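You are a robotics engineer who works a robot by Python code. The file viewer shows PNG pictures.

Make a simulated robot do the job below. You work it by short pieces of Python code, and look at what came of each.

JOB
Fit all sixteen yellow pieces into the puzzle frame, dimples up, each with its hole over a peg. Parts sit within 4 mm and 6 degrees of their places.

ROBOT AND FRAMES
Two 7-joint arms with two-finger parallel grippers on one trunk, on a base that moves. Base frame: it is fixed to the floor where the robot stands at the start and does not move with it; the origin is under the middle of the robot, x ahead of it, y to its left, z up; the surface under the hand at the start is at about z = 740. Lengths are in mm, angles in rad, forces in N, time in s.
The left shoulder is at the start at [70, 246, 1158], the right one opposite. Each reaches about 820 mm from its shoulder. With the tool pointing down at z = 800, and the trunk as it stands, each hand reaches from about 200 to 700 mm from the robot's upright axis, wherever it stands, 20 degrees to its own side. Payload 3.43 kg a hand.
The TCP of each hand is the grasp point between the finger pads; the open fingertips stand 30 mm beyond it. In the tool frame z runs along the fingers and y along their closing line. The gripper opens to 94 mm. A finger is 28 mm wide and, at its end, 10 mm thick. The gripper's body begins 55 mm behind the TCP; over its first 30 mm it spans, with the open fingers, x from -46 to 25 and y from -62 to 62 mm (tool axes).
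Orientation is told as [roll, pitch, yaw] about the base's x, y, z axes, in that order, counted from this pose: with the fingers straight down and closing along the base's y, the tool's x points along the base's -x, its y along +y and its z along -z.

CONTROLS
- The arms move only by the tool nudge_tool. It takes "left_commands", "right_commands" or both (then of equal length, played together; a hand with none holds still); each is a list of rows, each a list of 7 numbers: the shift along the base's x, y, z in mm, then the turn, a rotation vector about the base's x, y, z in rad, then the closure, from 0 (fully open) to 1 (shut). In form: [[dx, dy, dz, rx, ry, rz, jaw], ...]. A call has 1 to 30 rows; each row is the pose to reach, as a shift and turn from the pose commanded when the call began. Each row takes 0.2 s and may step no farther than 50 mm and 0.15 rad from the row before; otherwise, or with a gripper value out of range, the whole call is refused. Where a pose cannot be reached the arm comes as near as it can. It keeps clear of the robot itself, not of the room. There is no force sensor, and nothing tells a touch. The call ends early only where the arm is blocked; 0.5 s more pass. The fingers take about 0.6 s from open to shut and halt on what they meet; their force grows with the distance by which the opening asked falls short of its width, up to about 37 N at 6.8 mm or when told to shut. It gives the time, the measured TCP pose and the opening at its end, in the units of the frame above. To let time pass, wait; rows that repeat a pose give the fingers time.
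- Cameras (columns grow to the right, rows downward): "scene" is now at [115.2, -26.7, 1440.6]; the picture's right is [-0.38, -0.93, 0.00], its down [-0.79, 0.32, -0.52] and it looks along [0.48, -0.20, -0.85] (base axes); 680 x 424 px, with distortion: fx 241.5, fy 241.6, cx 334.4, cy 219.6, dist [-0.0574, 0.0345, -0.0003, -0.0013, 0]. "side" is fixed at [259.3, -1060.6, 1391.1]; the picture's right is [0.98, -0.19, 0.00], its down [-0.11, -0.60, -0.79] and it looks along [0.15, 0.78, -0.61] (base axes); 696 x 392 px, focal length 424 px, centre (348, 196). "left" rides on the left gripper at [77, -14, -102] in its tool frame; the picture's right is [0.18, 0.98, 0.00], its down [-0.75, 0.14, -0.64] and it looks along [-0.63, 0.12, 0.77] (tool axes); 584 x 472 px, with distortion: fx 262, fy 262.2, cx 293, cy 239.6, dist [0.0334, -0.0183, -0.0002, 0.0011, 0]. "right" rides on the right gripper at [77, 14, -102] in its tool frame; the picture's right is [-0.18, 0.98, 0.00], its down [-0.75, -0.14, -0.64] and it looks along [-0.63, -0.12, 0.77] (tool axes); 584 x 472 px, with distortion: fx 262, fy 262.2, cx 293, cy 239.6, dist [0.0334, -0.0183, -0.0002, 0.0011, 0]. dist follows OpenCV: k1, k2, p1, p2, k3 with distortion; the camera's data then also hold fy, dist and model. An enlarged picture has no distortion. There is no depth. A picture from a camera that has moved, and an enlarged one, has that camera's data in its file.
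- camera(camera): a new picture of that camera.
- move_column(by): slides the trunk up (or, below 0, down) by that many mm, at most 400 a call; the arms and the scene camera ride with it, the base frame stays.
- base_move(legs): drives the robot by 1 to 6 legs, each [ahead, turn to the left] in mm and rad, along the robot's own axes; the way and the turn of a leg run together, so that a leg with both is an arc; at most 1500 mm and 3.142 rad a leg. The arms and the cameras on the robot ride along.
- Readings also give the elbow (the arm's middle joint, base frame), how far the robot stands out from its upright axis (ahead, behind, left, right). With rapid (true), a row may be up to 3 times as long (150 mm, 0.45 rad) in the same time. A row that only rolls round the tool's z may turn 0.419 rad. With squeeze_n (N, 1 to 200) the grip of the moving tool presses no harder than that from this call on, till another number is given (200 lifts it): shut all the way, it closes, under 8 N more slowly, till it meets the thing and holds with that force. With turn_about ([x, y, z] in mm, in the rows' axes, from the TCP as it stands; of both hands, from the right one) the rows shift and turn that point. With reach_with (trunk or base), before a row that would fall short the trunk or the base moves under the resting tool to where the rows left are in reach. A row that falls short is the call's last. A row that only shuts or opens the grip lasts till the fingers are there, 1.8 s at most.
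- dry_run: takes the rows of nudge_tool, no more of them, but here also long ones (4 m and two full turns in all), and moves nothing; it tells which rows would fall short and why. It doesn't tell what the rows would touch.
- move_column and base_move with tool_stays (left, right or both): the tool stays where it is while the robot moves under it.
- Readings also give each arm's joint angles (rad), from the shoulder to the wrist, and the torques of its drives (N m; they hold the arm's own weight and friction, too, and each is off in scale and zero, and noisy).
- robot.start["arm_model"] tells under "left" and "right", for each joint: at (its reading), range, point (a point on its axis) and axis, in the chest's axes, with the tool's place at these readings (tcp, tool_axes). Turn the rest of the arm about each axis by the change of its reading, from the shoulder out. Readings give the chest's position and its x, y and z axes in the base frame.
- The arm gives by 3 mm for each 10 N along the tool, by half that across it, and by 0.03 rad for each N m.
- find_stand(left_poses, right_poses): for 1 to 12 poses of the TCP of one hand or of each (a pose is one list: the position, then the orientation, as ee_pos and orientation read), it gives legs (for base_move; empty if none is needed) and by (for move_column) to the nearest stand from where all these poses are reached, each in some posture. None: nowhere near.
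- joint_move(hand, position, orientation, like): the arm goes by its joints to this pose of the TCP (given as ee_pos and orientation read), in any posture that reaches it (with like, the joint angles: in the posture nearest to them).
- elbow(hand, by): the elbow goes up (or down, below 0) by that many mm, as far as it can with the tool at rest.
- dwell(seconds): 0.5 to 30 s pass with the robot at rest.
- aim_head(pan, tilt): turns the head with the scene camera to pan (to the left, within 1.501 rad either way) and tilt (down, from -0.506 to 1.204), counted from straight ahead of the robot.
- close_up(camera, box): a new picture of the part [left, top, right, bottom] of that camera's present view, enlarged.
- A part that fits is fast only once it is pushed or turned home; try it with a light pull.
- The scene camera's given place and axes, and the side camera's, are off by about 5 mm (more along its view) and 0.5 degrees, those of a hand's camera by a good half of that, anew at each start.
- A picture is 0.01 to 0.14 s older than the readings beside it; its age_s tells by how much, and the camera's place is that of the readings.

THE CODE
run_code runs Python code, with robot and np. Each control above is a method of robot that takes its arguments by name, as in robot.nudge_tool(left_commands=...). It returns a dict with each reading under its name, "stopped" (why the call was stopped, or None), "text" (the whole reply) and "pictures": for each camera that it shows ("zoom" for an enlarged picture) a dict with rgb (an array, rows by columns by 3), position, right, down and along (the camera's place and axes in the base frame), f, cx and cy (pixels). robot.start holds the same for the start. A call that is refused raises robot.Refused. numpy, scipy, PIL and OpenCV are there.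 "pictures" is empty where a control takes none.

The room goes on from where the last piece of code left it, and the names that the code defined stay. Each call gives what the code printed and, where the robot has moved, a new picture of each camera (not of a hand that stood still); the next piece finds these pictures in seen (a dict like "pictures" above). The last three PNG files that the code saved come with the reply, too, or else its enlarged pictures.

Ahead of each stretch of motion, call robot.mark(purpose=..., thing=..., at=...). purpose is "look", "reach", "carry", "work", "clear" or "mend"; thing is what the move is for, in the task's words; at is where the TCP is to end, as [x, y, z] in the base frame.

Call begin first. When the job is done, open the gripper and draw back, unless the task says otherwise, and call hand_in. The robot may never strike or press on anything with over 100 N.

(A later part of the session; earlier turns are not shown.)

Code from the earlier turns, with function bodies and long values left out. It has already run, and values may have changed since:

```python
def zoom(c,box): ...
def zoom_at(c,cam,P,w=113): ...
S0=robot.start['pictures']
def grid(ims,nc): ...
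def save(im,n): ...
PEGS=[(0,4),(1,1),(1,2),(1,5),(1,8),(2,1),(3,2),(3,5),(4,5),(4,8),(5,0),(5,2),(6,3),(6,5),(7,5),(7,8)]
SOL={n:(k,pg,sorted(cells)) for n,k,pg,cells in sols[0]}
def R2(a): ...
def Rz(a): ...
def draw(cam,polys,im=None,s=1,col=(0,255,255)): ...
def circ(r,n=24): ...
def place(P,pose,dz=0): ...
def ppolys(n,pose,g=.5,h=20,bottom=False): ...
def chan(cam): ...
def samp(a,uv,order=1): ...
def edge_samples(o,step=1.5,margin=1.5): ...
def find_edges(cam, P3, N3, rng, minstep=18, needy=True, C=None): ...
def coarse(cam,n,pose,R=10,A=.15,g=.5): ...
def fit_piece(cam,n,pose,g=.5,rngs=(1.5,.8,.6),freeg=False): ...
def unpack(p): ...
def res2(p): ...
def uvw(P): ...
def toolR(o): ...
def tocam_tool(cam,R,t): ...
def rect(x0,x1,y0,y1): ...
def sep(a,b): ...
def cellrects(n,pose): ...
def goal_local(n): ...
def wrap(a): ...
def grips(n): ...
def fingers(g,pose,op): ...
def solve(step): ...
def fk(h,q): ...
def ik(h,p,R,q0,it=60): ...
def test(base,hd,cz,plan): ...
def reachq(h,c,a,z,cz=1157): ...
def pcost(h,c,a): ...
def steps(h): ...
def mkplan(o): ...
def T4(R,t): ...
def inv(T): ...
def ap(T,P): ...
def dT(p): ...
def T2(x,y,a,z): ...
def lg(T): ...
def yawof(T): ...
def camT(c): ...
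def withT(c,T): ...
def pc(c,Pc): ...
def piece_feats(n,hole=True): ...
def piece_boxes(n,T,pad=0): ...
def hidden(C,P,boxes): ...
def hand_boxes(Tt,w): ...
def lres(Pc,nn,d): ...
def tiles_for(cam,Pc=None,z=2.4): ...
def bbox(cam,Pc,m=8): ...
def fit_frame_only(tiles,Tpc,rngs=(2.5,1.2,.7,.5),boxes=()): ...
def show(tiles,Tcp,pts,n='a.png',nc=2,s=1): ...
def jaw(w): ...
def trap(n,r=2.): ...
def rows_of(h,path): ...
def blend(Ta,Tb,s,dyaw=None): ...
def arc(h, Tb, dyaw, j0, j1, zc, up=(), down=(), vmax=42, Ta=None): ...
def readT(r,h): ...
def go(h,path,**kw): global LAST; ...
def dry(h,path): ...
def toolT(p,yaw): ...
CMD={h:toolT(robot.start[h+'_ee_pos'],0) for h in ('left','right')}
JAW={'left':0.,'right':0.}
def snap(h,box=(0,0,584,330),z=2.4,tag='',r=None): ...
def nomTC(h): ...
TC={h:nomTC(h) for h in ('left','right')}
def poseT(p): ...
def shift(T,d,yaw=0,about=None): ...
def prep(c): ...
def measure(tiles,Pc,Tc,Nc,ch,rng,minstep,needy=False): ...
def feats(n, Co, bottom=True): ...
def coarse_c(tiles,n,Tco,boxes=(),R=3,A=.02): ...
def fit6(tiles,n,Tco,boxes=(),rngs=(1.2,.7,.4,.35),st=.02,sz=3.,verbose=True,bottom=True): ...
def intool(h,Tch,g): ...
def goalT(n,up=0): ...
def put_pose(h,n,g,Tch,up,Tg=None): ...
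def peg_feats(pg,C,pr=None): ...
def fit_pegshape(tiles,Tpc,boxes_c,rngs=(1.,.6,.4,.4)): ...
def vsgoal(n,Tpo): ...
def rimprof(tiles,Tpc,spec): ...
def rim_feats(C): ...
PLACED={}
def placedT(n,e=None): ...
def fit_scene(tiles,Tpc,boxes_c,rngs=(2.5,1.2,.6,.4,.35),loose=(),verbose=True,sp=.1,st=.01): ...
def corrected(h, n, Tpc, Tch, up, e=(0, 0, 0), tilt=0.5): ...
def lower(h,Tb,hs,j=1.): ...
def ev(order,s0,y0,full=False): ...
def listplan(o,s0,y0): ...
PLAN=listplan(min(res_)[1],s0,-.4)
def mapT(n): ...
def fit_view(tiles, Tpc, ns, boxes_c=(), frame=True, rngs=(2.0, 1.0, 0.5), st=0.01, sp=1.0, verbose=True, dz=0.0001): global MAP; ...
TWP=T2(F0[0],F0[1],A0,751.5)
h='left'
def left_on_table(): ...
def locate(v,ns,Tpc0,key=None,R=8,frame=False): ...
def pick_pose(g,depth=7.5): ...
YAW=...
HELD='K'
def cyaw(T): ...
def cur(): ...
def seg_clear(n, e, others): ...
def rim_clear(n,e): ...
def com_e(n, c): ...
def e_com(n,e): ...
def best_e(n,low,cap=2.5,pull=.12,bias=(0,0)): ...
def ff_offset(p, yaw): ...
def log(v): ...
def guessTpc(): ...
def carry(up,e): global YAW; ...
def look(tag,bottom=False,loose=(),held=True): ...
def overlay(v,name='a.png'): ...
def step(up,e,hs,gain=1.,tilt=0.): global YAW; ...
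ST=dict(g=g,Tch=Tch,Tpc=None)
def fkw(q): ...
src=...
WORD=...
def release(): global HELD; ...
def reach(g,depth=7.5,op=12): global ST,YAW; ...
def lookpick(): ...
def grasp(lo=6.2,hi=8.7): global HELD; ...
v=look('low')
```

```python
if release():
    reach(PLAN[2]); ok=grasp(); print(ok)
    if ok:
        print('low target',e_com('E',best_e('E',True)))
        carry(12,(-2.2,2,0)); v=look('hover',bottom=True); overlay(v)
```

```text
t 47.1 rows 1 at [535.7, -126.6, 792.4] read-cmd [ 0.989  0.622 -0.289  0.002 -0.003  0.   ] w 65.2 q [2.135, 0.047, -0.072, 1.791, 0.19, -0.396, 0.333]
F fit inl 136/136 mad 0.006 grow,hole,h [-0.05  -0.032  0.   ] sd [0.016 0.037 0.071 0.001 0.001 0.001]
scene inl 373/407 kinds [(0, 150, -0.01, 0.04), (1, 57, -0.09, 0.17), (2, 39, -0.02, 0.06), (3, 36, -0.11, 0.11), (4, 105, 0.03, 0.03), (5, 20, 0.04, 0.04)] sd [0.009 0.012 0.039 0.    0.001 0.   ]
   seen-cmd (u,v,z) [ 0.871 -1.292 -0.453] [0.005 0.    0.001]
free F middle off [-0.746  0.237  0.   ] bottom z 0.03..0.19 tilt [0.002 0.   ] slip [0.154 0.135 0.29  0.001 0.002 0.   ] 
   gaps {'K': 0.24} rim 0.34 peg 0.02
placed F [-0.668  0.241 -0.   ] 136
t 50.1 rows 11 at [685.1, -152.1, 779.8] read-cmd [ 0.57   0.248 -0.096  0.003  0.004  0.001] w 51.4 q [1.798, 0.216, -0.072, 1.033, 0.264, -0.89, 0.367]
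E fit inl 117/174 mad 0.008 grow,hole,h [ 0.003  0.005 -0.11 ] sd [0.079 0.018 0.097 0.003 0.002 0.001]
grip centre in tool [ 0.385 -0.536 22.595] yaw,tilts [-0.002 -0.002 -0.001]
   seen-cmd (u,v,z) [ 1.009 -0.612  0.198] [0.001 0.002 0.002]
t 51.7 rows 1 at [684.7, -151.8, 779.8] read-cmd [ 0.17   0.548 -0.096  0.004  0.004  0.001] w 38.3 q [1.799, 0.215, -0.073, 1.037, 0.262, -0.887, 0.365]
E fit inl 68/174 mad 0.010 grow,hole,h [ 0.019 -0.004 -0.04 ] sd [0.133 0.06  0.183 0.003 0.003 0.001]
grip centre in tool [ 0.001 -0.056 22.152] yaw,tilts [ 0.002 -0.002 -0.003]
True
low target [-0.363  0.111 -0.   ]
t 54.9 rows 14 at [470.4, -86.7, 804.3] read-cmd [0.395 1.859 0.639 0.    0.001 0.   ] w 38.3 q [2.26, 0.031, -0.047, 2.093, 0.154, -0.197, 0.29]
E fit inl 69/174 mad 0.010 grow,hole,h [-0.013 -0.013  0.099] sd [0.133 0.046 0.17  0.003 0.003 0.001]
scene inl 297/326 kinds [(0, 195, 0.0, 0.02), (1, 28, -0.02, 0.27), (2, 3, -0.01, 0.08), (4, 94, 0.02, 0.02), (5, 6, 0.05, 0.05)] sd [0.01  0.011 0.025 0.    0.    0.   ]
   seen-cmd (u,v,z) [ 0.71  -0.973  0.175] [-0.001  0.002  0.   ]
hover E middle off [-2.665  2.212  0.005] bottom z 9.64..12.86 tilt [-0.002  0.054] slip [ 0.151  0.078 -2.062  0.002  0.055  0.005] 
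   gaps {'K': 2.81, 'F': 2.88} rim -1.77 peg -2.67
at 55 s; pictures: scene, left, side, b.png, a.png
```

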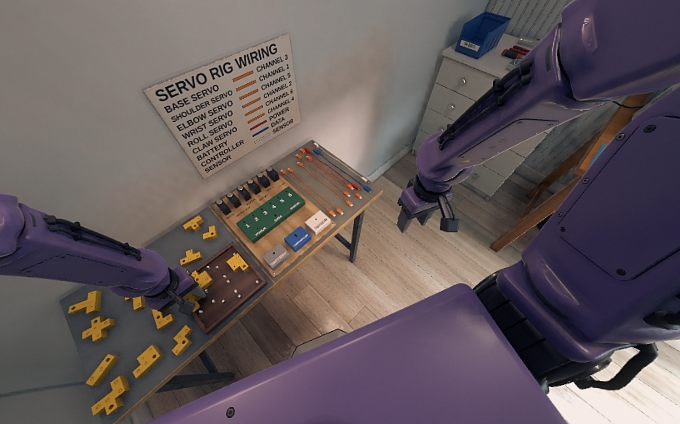

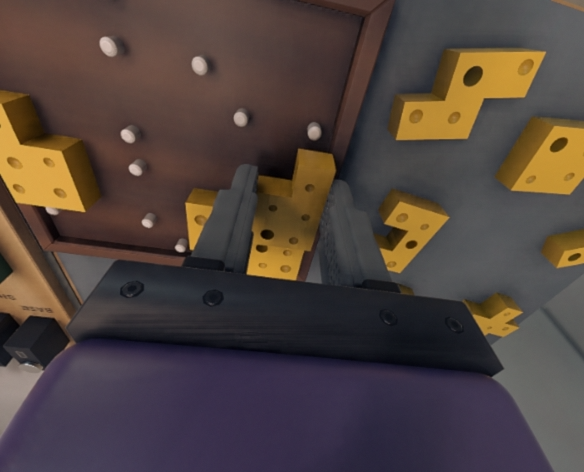

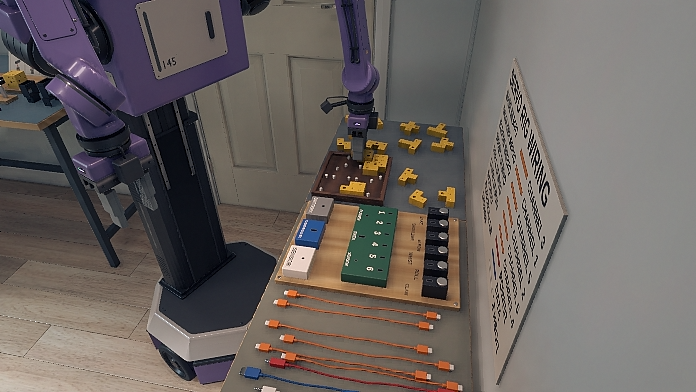

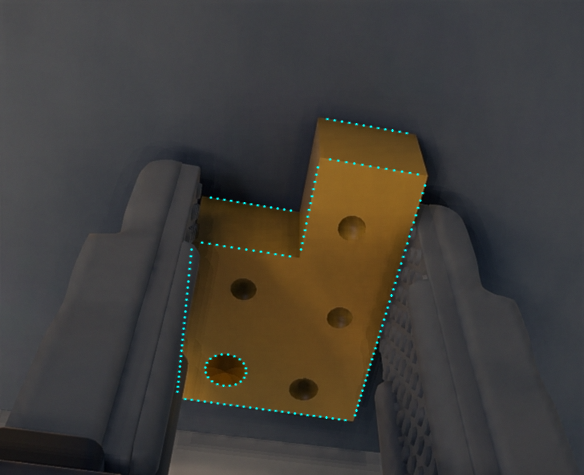

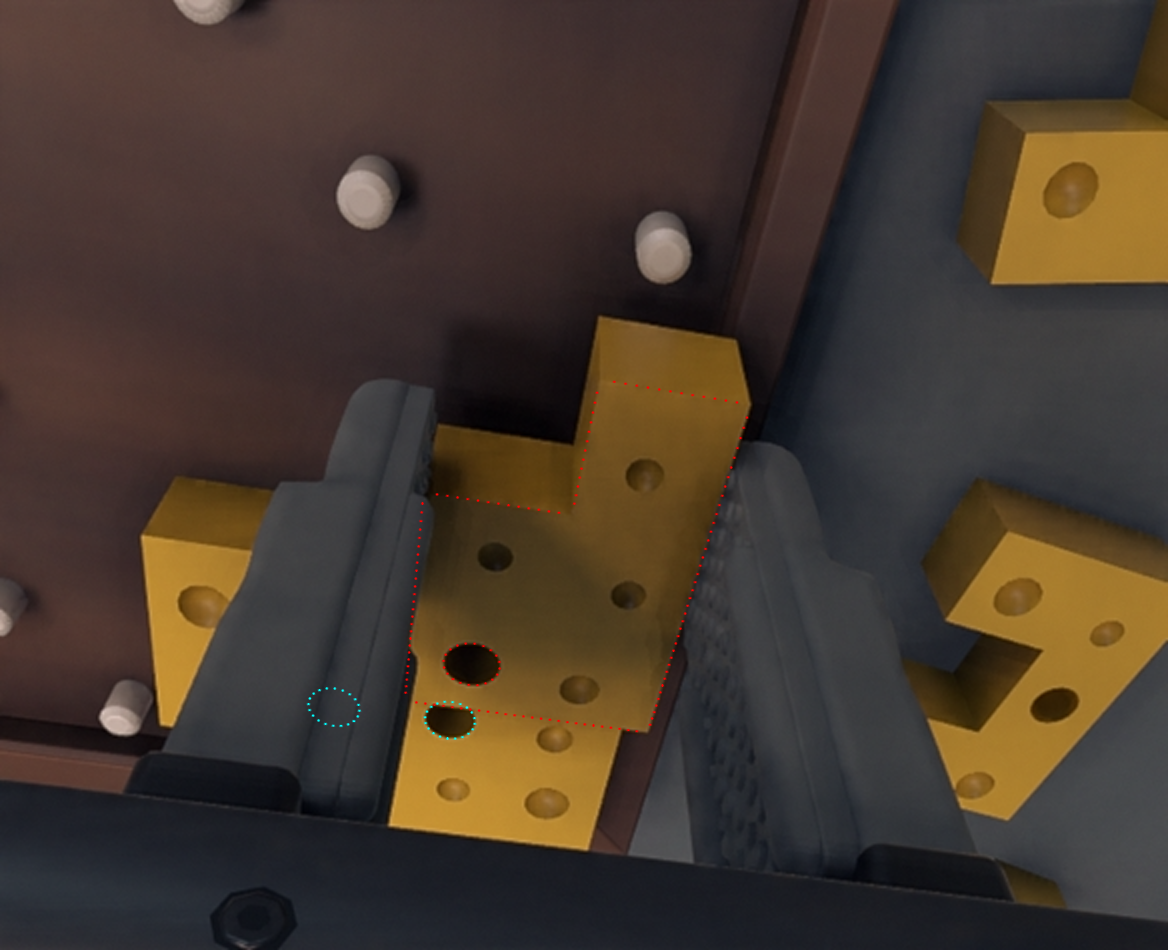

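```python
v=look('hover2',bottom=True); v=look('hover3',bottom=True); intool(h,ST['Tch'],ST['g'])
t=zoom(h,[235,135,355,255]); show([t],ST['Tch'],[(feats('E',inv(ST['Tch'])[:3,3])[0],(0,255,255))],'a.png',nc=1,s=2)
P=(TWP@placedT('E',(0,0,0)))[:3,3]
save(grid([zoom_at('side',S0['side'],P,100)['rgb'],zoom_at('scene',seen['scene'],P,100)['rgb']],2),'b.png')
```

```text
E fit inl 68/174 mad 0.009 grow,hole,h [-0.015 -0.007  0.092] sd [0.136 0.043 0.156 0.003 0.003 0.001]
scene inl 297/326 kinds [(0, 195, 0.0, 0.02), (1, 28, -0.01, 0.27), (2, 3, 0.01, 0.09), (4, 94, 0.02, 0.02), (5, 6, 0.05, 0.05)] sd [0.01  0.011 0.025 0.    0.    0.   ]
   seen-cmd (u,v,z) [ 0.705 -0.976  0.174] [-0.001  0.001  0.001]
hover2 E middle off [-2.664  2.216  0.006] bottom z 9.60..12.85 tilt [-0.002  0.054] slip [ 0.011  0.011 -0.029 -0.     0.001  0.   ] 
   gaps {'K': 2.81, 'F': 2.87} rim -1.78 peg -2.67
E fit inl 69/174 mad 0.009 grow,hole,h [-0.014 -0.007  0.093] sd [0.135 0.043 0.155 0.003 0.003 0.001]
scene inl 296/327 kinds [(0, 195, 0.0, 0.02), (1, 28, 0.12, 0.27), (2, 3, 0.0, 0.1), (3, 1, -0.42, 0.42), (4, 94, 0.02, 0.02), (5, 6, 0.06, 0.06)] sd [0.01  0.011 0.025 0.    0.    0.   ]
   seen-cmd (u,v,z) [ 0.705 -0.978  0.187] [-0.001  0.002  0.001]
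hover3 E middle off [-2.668  2.218  0.006] bottom z 9.62..12.88 tilt [-0.001  0.055] slip [ 0.002 -0.005 -0.003  0.     0.     0.   ] 
   gaps {'K': 2.82, 'F': 2.88} rim -1.78 peg -2.68
grip centre in tool [-0.153 -0.107 22.78 ] yaw,tilts [ 0.007  0.053 -0.   ]
at 55 s; pictures: a.png, b.png
```

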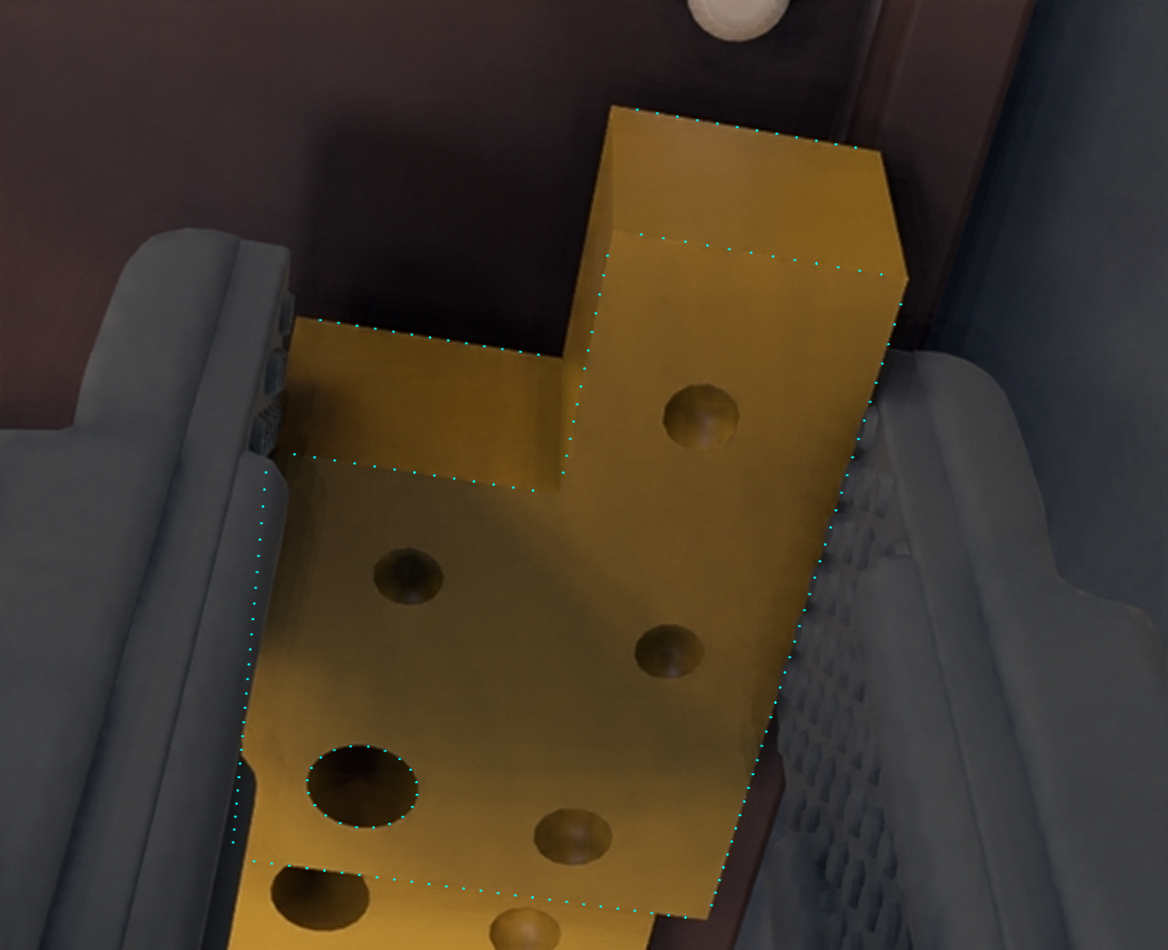

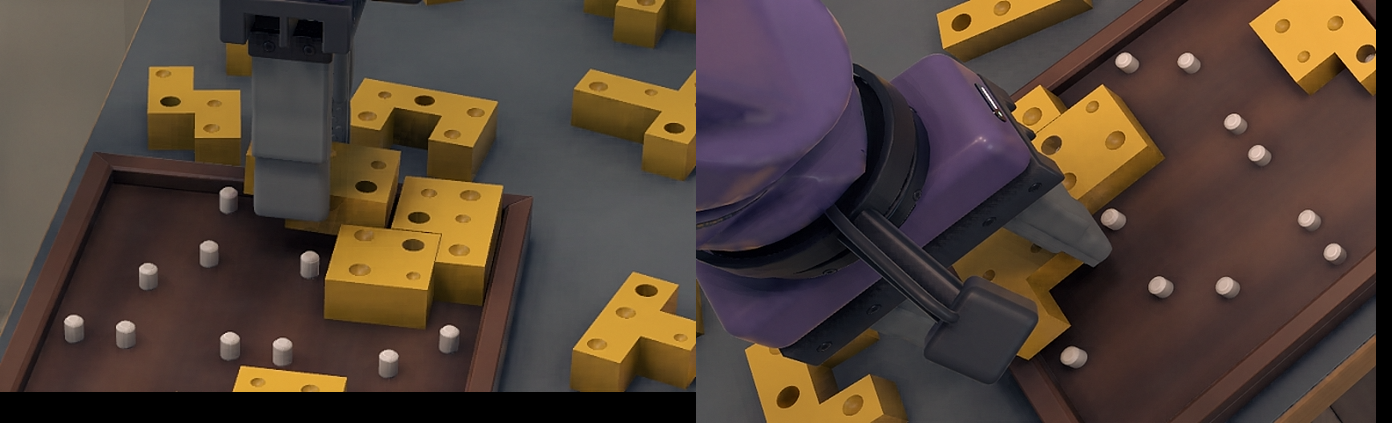

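```python
step(.7,(.1,.2,0),(11.3,10.8,10,7,3.5,1,0),tilt=1.); v=look('low'); overlay(v)
```

```text
step [  0.815  -2.011 -10.907] -0.0056
t 56.6 rows 7 at [469.7, -91.4, 792.7] read-cmd [-0.32  -0.672 -0.053 -0.001 -0.003 -0.004] w 38.3 q [2.227, 0.005, -0.042, 2.101, 0.133, -0.087, 0.271]
E fit inl 38/149 mad 0.014 grow,hole,h [-0.009 -0.022  0.   ] sd [0.178 0.046 0.192 0.004 0.003 0.001]
scene inl 248/279 kinds [(0, 178, -0.01, 0.03), (1, 26, 0.21, 0.23), (2, 2, 0.19, 0.19), (3, 3, -0.37, 0.37), (4, 70, 0.01, 0.02)] sd [0.011 0.012 0.025 0.001 0.001 0.   ]
   seen-cmd (u,v,z) [ 0.946 -1.069  0.306] [ 0.001 -0.002 -0.003]
low E middle off [ 0.366  0.108 -0.003] bottom z 0.82..1.04 tilt [-0.001 -0.003] slip [-0.085  0.005  0.116 -0.002 -0.     0.   ] 
   gaps {'K': 0.57, 'F': -0.08} rim 0.38 peg 0.46
at 57 s; pictures: scene, left, side, a.png
```

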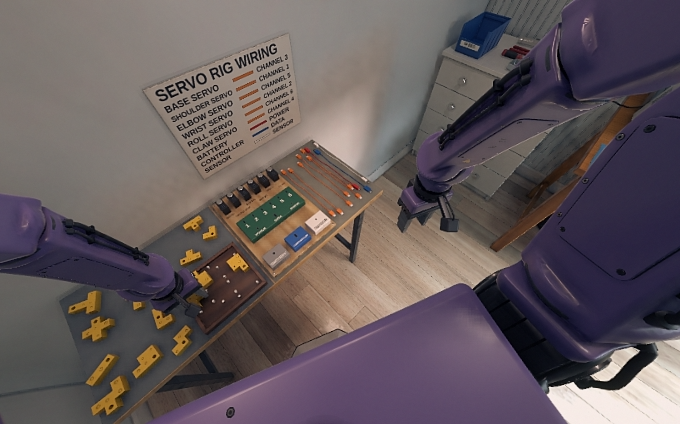

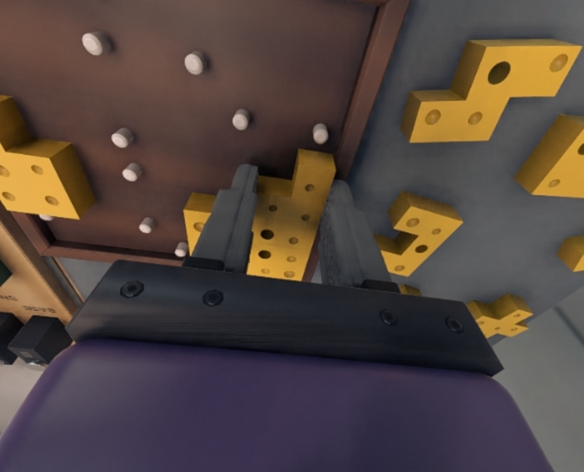

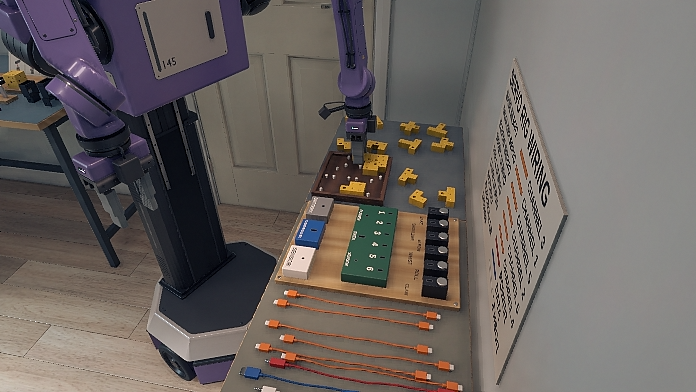

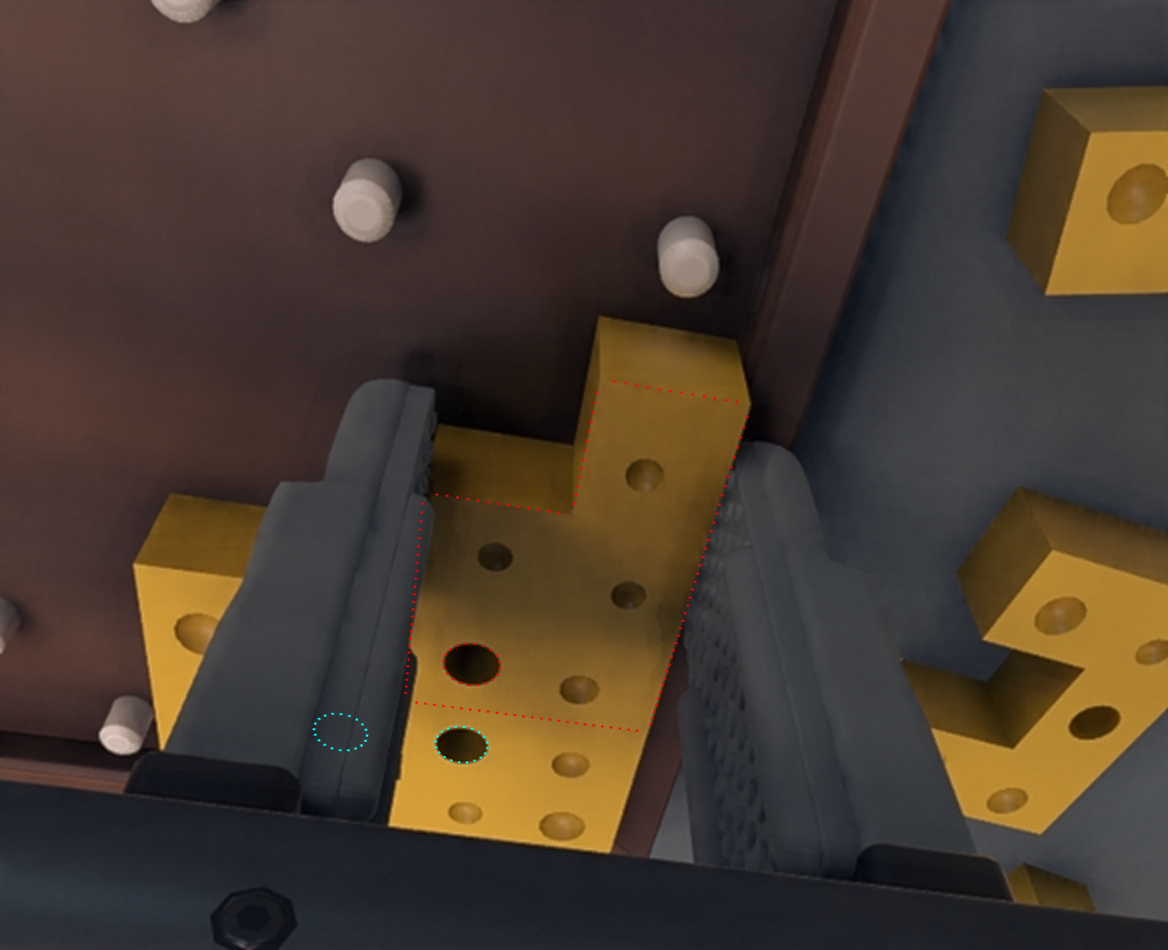

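```python
exec(open('lib6.py').read().replace('squeeze_n=16','squeeze_n=26'))
if release():
    reach(PLAN[3],depth=7.8); ok=grasp(); print(ok)
    if ok:
        print('low target',e_com('N',best_e('N',True)))
        carry(12,(1.8,0,0)); v=look('hover',bottom=True); overlay(v)
```

```text
t 57.4 rows 1 at [469.9, -91.4, 792.4] read-cmd [-0.12  -0.672 -0.353 -0.001 -0.003 -0.004] w 45.8 q [2.227, 0.005, -0.042, 2.1, 0.133, -0.087, 0.271]
E fit inl 87/149 mad 0.011 grow,hole,h [ 0.016 -0.015  0.   ] sd [0.114 0.019 0.112 0.003 0.003 0.001]
scene inl 253/274 kinds [(0, 178, -0.01, 0.03), (1, 26, 0.19, 0.2), (2, 2, 0.23, 0.23), (3, 4, -0.34, 0.34), (4, 64, 0.02, 0.03)] sd [0.011 0.012 0.025 0.001 0.001 0.   ]
   seen-cmd (u,v,z) [ 1.224 -0.943  0.024] [ 0.001 -0.002 -0.002]
free E middle off [ 0.828  0.449 -0.003] bottom z -0.22..-0.14 tilt [ 0.    -0.001] slip [ 0.191  0.178 -0.885  0.     0.002 -0.001] 
   gaps {'K': 0.9, 'F': -0.13} rim 0.03 peg -0.08
placed E [ 0.66   0.435 -0.003] 67
t 60.0 rows 11 at [488.8, 83.2, 779.4] read-cmd [ 0.373  2.426 -0.126  0.    -0.002 -0.001] w 70.4 q [2.297, 0.473, -0.391, 2.238, -0.11, 0.042, -0.016]
N fit inl 159/188 mad 0.008 grow,hole,h [-0.017 -0.053 -0.024] sd [0.057 0.014 0.098 0.001 0.003 0.001]
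grip centre in tool [-0.302 -0.431 22.087] yaw,tilts [0.001 0.003 0.001]
   seen-cmd (u,v,z) [ 0.212 -0.541  0.059] [-0.001 -0.003 -0.002]
t 60.7 rows 1 at [488.9, 82.9, 779.2] read-cmd [ 0.473  2.126 -0.326  0.    -0.002 -0.001] w 58.1 q [2.297, 0.473, -0.391, 2.238, -0.11, 0.042, -0.016]
N fit inl 123/188 mad 0.010 grow,hole,h [-0.013 -0.034 -0.076] sd [0.104 0.024 0.179 0.002 0.003 0.001]
grip centre in tool [-0.152  0.148 21.908] yaw,tilts [0.001 0.004 0.003]
True
low target [-0.044  0.045  0.   ]
t 64.2 rows 16 at [473.4, -230.5, 803.3] read-cmd [ 0.367  1.593 -0.059  0.002 -0.007  0.003] w 58.0 q [2.128, -0.23, 0.042, 1.662, 0.314, -0.529, 0.593]
N fit inl 120/188 mad 0.014 grow,hole,h [-0.008 -0.071 -0.084] sd [0.158 0.024 0.279 0.004 0.004 0.002]
scene inl 579/625 kinds [(0, 122, 0.0, 0.03), (1, 38, -0.32, 0.32), (2, 1, -0.21, 0.21), (3, 4, -0.37, 0.37), (4, 380, 0.01, 0.02), (5, 80, 0.0, 0.01)] sd [0.009 0.016 0.027 0.    0.    0.   ]
   moved {'P': array([ 0.26 , -0.391,  0.002]), 'K': array([ 0.099, -0.153,  0.002]), 'F': array([ 0.386, -0.081, -0.002]), 'E': array([ 0.02 , -0.22 ,  0.002])} {'P': 124, 'K': 124, 'F': 123, 'E': 89}
   seen-cmd (u,v,z) [ 0.516 -0.897  0.494] [ 0.003 -0.006  0.004]
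hover N middle off [1.787 0.319 0.003] bottom z 12.52..12.62 tilt [ 0.002 -0.   ] slip [-0.055 -0.013  0.215 -0.004  0.002 -0.002] 
   gaps {'P': 3.26} rim -1.29 peg -1.06
at 64 s; pictures: scene, left, side, b.png, a.png
```

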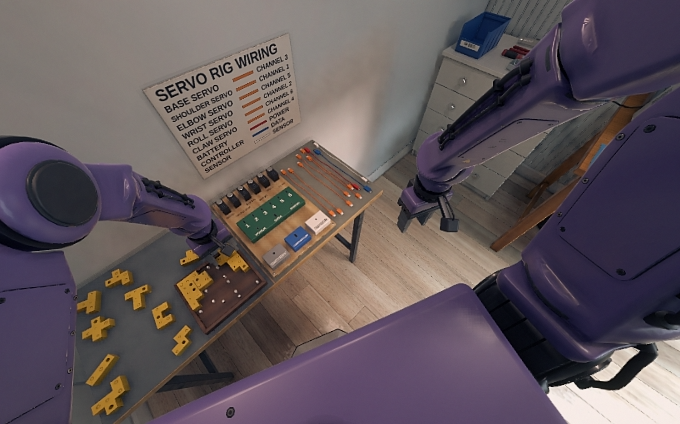

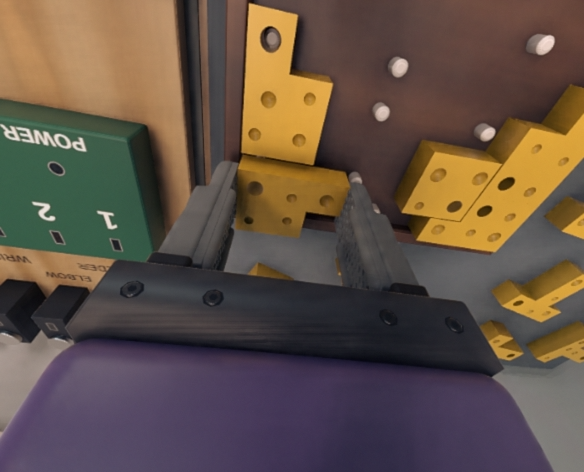

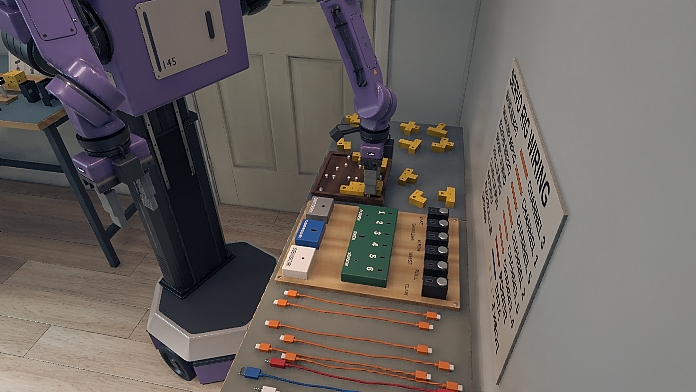

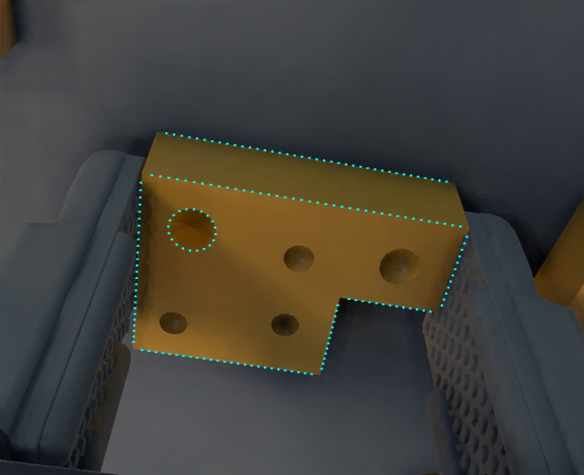

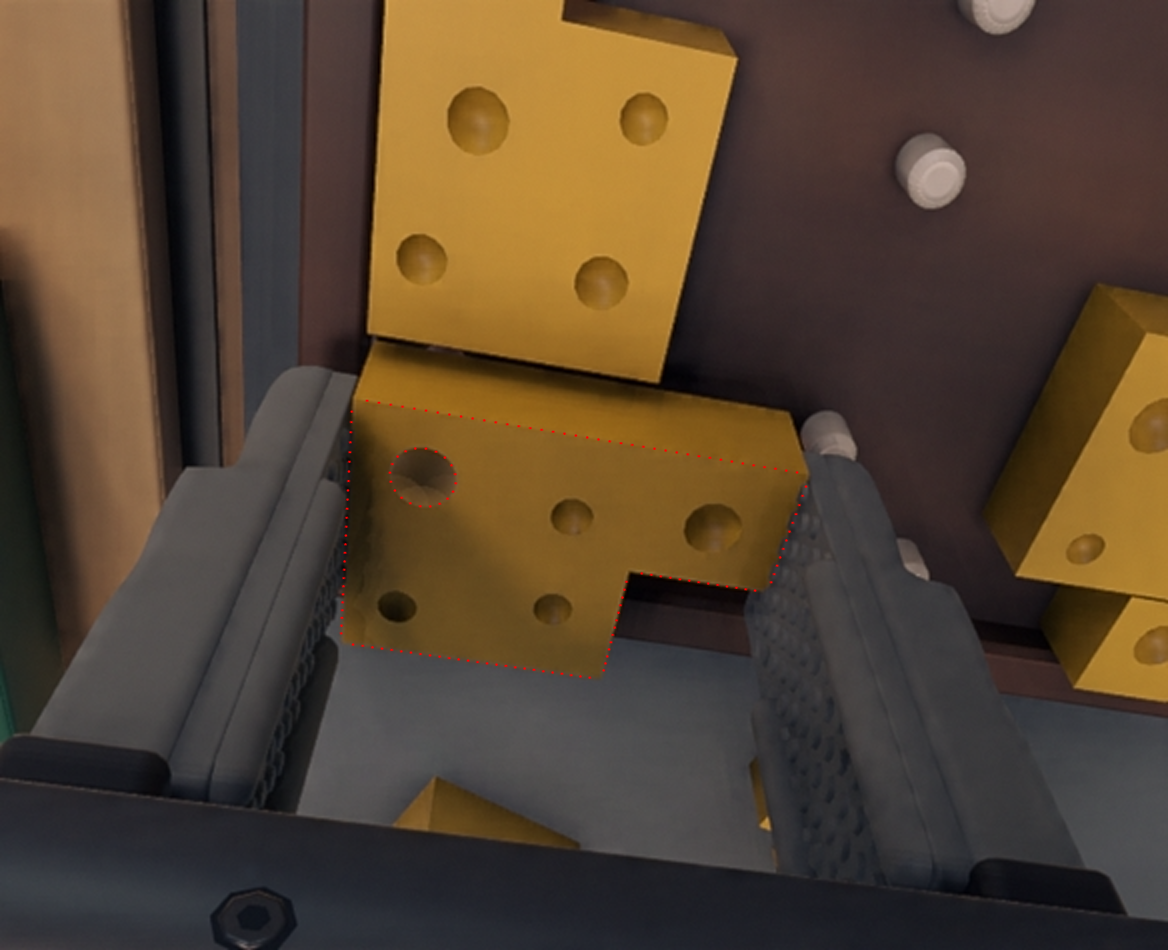

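```python
def diag(v,Tch=None):
    Ti=inv(v['Tpc']); C=v['Tpc'][:3,3]; R=Ti[:3,:3].T; bx=hand_boxes(inv(TC[h]),v['w']+2)+piece_boxes(cur()[1],ST['Tch'],1.)
    occ=sum([piece_boxes(n,placedT(n),.5) for n in PLACED],[]); pts=[]
    for pg in PEGS:
        if pg in [SOL[n][1] for n in PLACED]: continue
        P,Tn,Nn,K=peg_feats(pg,C); nn,d,ok=measure(v['tiles'],ap(Ti,P),Tn@R,Nn@R,'_B',.6,10); ok&=~hidden(np.zeros(3),ap(Ti,P),bx)&~hidden(C,P,occ); r=lres(ap(Ti,P),nn,d)
        if ok.sum(): print(pg,[(k,int((ok&(K==k)).sum()),round(float(np.median(r[ok&(K==k)])),2)) for k in (0,2,3) if (ok&(K==k)).any()]); pts.append(P[ok])
    P,Tn,Nn,K=rim_feats(C); nn,d,ok=measure(v['tiles'],ap(Ti,P),Tn@R,Nn@R,'_I',.8,5); vis=~hidden(np.zeros(3),ap(Ti,P),bx)&~hidden(C,P,occ); ok&=vis; r=lres(ap(Ti,P),nn,d)
    for e in ([1,0,0],[0,1,0],[-1,0,0],[0,-1,0]):
        for k in range(3):
            m=ok&(K==k)&(Nn@e>.9)
            if m.any(): print('rim',e,k,m.sum(),np.round(np.percentile(r[m],[10,50,90]),2))
    return np.vstack(pts),P[vis]
pp,rp=diag(v); print({n:e_com(n,e) for n,e in PLACED.items()})
show(v['tiles'][:-1],inv(v['Tpc']),[(pp,(0,255,0)),(rp,(0,255,255))],nc=3)
Ta,Ea,_=fit_scene(v['tiles'],v['Tpc'],hand_boxes(inv(TC[h]),v['w']+2)+piece_boxes('N',ST['Tch'],1.),rngs=(.8,.5,.4),sp=2.); print(lg(Ta@inv(v['Tpc'])),{n:e_com(n,e) for n,e in Ea.items()})
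```

```text
(1, 5) [(2, 8, 0.01), (3, 3, 0.01)]
(3, 2) [(0, 11, -0.05), (2, 11, 0.03), (3, 6, -0.06)]
(3, 5) [(0, 11, 0.01), (2, 11, 0.01), (3, 6, 0.07)]
(4, 5) [(0, 11, -0.0), (2, 11, 0.0), (3, 6, 0.02)]
(5, 2) [(0, 11, 0.02), (2, 11, 0.08), (3, 6, -0.05)]
rim [1, 0, 0] 0 21 [-0.35 -0.34 -0.23]
rim [1, 0, 0] 1 1 [-0.21 -0.21 -0.21]
rim [1, 0, 0] 2 5 [-0.64 -0.4  -0.25]
rim [0, -1, 0] 0 17 [-0.36  0.3   0.31]
{'P': array([-0.453, -0.098,  0.004]), 'K': array([-0.01 ,  0.265,  0.005]), 'F': array([-0.282,  0.159, -0.002]), 'E': array([ 0.679,  0.215, -0.001])}
scene inl 577/625 kinds [(0, 122, 0.01, 0.04), (1, 38, -0.26, 0.26), (2, 1, -0.23, 0.23), (3, 4, -0.38, 0.38), (4, 380, 0.01, 0.01), (5, 80, 0.01, 0.01)] sd [0.009 0.017 0.027 0.    0.    0.   ]
[-0.003 -0.053  0.066 -0.     0.    -0.   ] {'P': array([-0.434, -0.153,  0.004]), 'K': array([0.017, 0.24 , 0.004]), 'F': array([-0.249,  0.128, -0.003]), 'E': array([ 0.711,  0.21 , -0.002])}
at 64 s; pictures: a.png
```

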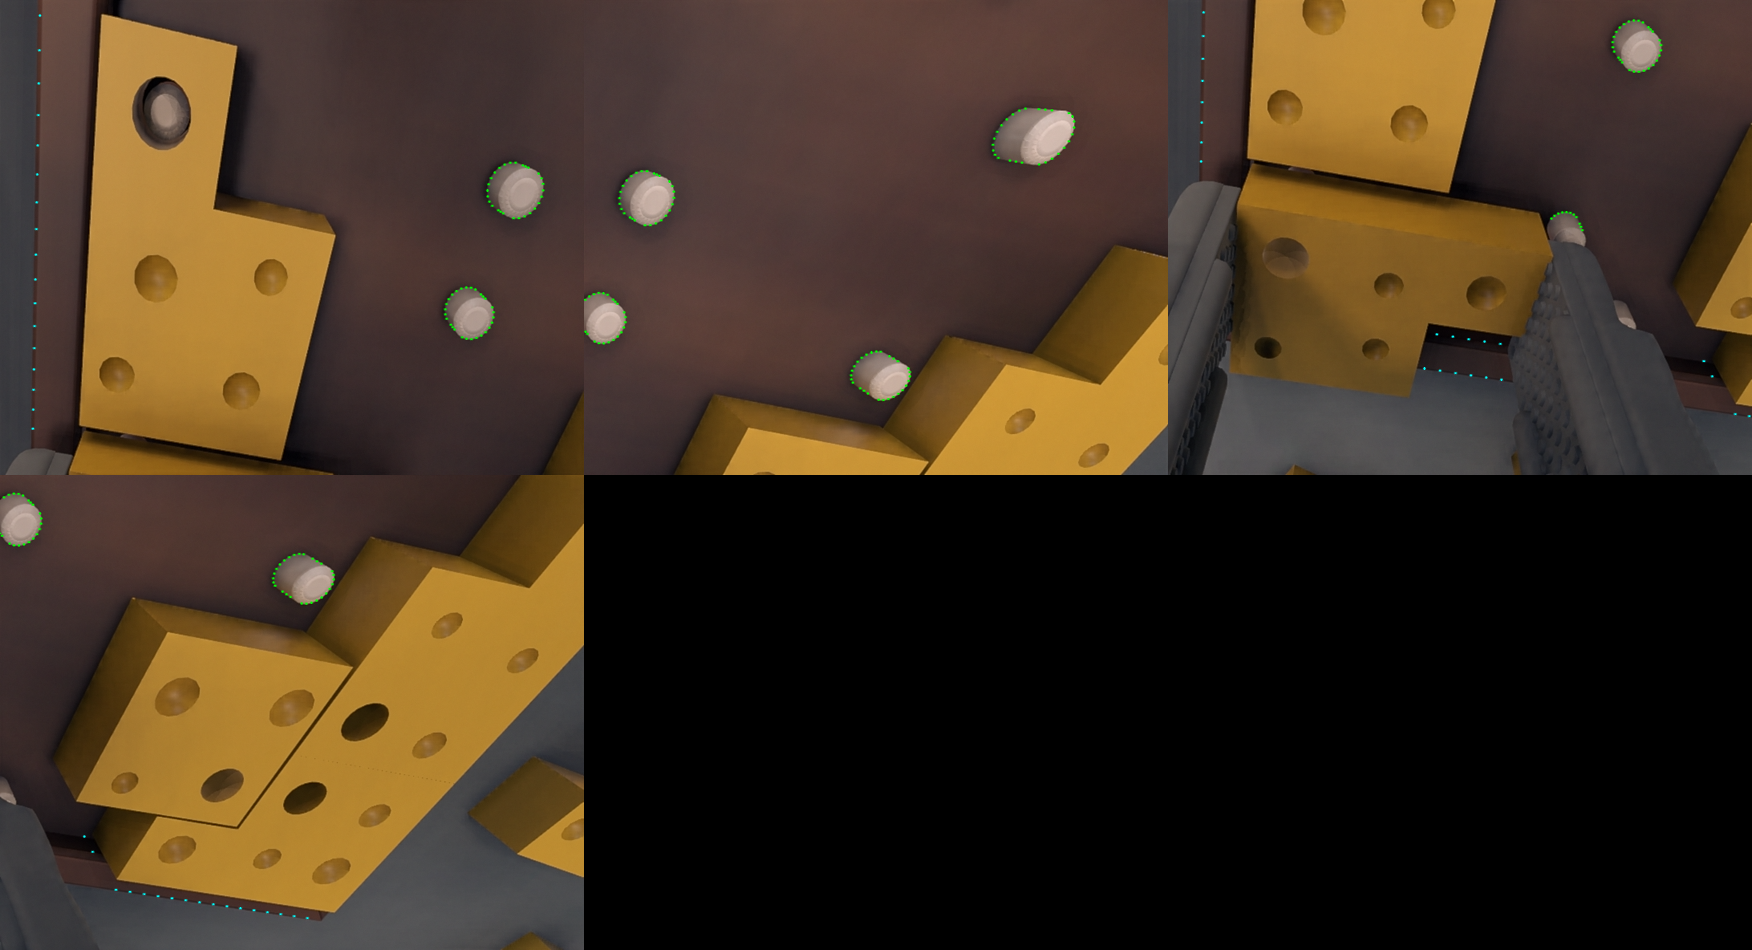

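```python
GAP=.495; HOLE=4.33
bxx=hand_boxes(inv(TC[h]),v['w']+2)+piece_boxes('N',ST['Tch'],1.)
Ta,Ea,_=fit_scene(v['tiles'],v['Tpc'],bxx,rngs=(.8,.5,.4),sp=2.); print(lg(Ta@inv(v['Tpc'])),{n:e_com(n,e) for n,e in Ea.items()})
v=look('hover2',bottom=True); diag(v)
step(.6,(.0,-.15,0),(11,10,7,3.5,1,0),tilt=0); v=look('low'); overlay(v)
```

```text
scene inl 587/625 kinds [(0, 122, 0.0, 0.03), (1, 38, -0.23, 0.24), (2, 1, -0.13, 0.13), (3, 4, -0.3, 0.3), (4, 380, 0.0, 0.01), (5, 80, -0.04, 0.04)] sd [0.009 0.017 0.027 0.    0.    0.   ]
[ 0.019  0.039 -0.093 -0.     0.001  0.   ] {'P': array([-0.418, -0.063,  0.005]), 'K': array([-0.045,  0.206,  0.004]), 'F': array([-0.348,  0.051, -0.003]), 'E': array([ 0.66 ,  0.13 , -0.001])}
N fit inl 119/188 mad 0.014 grow,hole,h [ 0.005 -0.024 -0.034] sd [0.154 0.022 0.271 0.004 0.004 0.002]
scene inl 587/626 kinds [(0, 123, 0.0, 0.03), (1, 38, -0.24, 0.25), (2, 1, -0.14, 0.14), (3, 4, -0.31, 0.31), (4, 380, 0.0, 0.01), (5, 80, -0.04, 0.04)] sd [0.009 0.016 0.027 0.    0.    0.   ]
   seen-cmd (u,v,z) [ 0.605 -0.84   0.337] [ 0.003 -0.005  0.005]
hover2 N middle off [1.765 0.361 0.003] bottom z 12.56..12.63 tilt [ 0.    -0.001] slip [-0.114  0.003  0.192 -0.001 -0.002 -0.001] 
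   gaps {'P': 3.18} rim -1.26 peg -1.04
(1, 5) [(2, 8, -0.02), (3, 3, -0.02)]
(3, 2) [(0, 11, -0.02), (2, 11, 0.01), (3, 6, -0.05)]
(3, 5) [(0, 11, -0.0), (2, 11, 0.02), (3, 6, 0.07)]
(4, 5) [(0, 11, 0.0), (2, 11, 0.01), (3, 6, 0.06)]
(5, 2) [(0, 11, 0.03), (2, 11, 0.05), (3, 6, -0.05)]
rim [1, 0, 0] 0 21 [-0.24 -0.23 -0.15]
rim [1, 0, 0] 1 1 [-0.14 -0.14 -0.14]
rim [1, 0, 0] 2 5 [-0.54 -0.32 -0.18]
rim [0, -1, 0] 0 17 [-0.28 -0.25  0.37]
   step [ -1.753  -0.504 -11.992] -0.0028
t 65.8 rows 6 at [471.4, -230.9, 791.0] read-cmd [ 0.182  1.015 -0.367  0.    -0.004 -0.002] w 58.0 q [2.093, -0.232, 0.04, 1.644, 0.305, -0.508, 0.583]
N fit inl 84/149 mad 0.009 grow,hole,h [ 0.009 -0.006  0.   ] sd [0.16  0.024 0.281 0.004 0.005 0.002]
scene inl 550/575 kinds [(0, 112, 0.0, 0.03), (1, 16, 0.27, 0.27), (2, 2, -0.25, 0.25), (3, 3, -0.23, 0.23), (4, 362, -0.0, 0.01), (5, 80, -0.03, 0.03)] sd [0.009 0.018 0.026 0.    0.    0.   ]
   seen-cmd (u,v,z) [ 0.903 -0.955  0.476] [ 0.003 -0.005 -0.002]
low N middle off [ 0.155 -0.323 -0.008] bottom z 0.81..1.13 tilt [-0.003 -0.004] slip [-0.168  0.012  0.258 -0.003 -0.003 -0.001] 
   gaps {'P': 1.33} rim 0.08 peg 0.54
at 66 s; pictures: scene, left, side, a.png
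```

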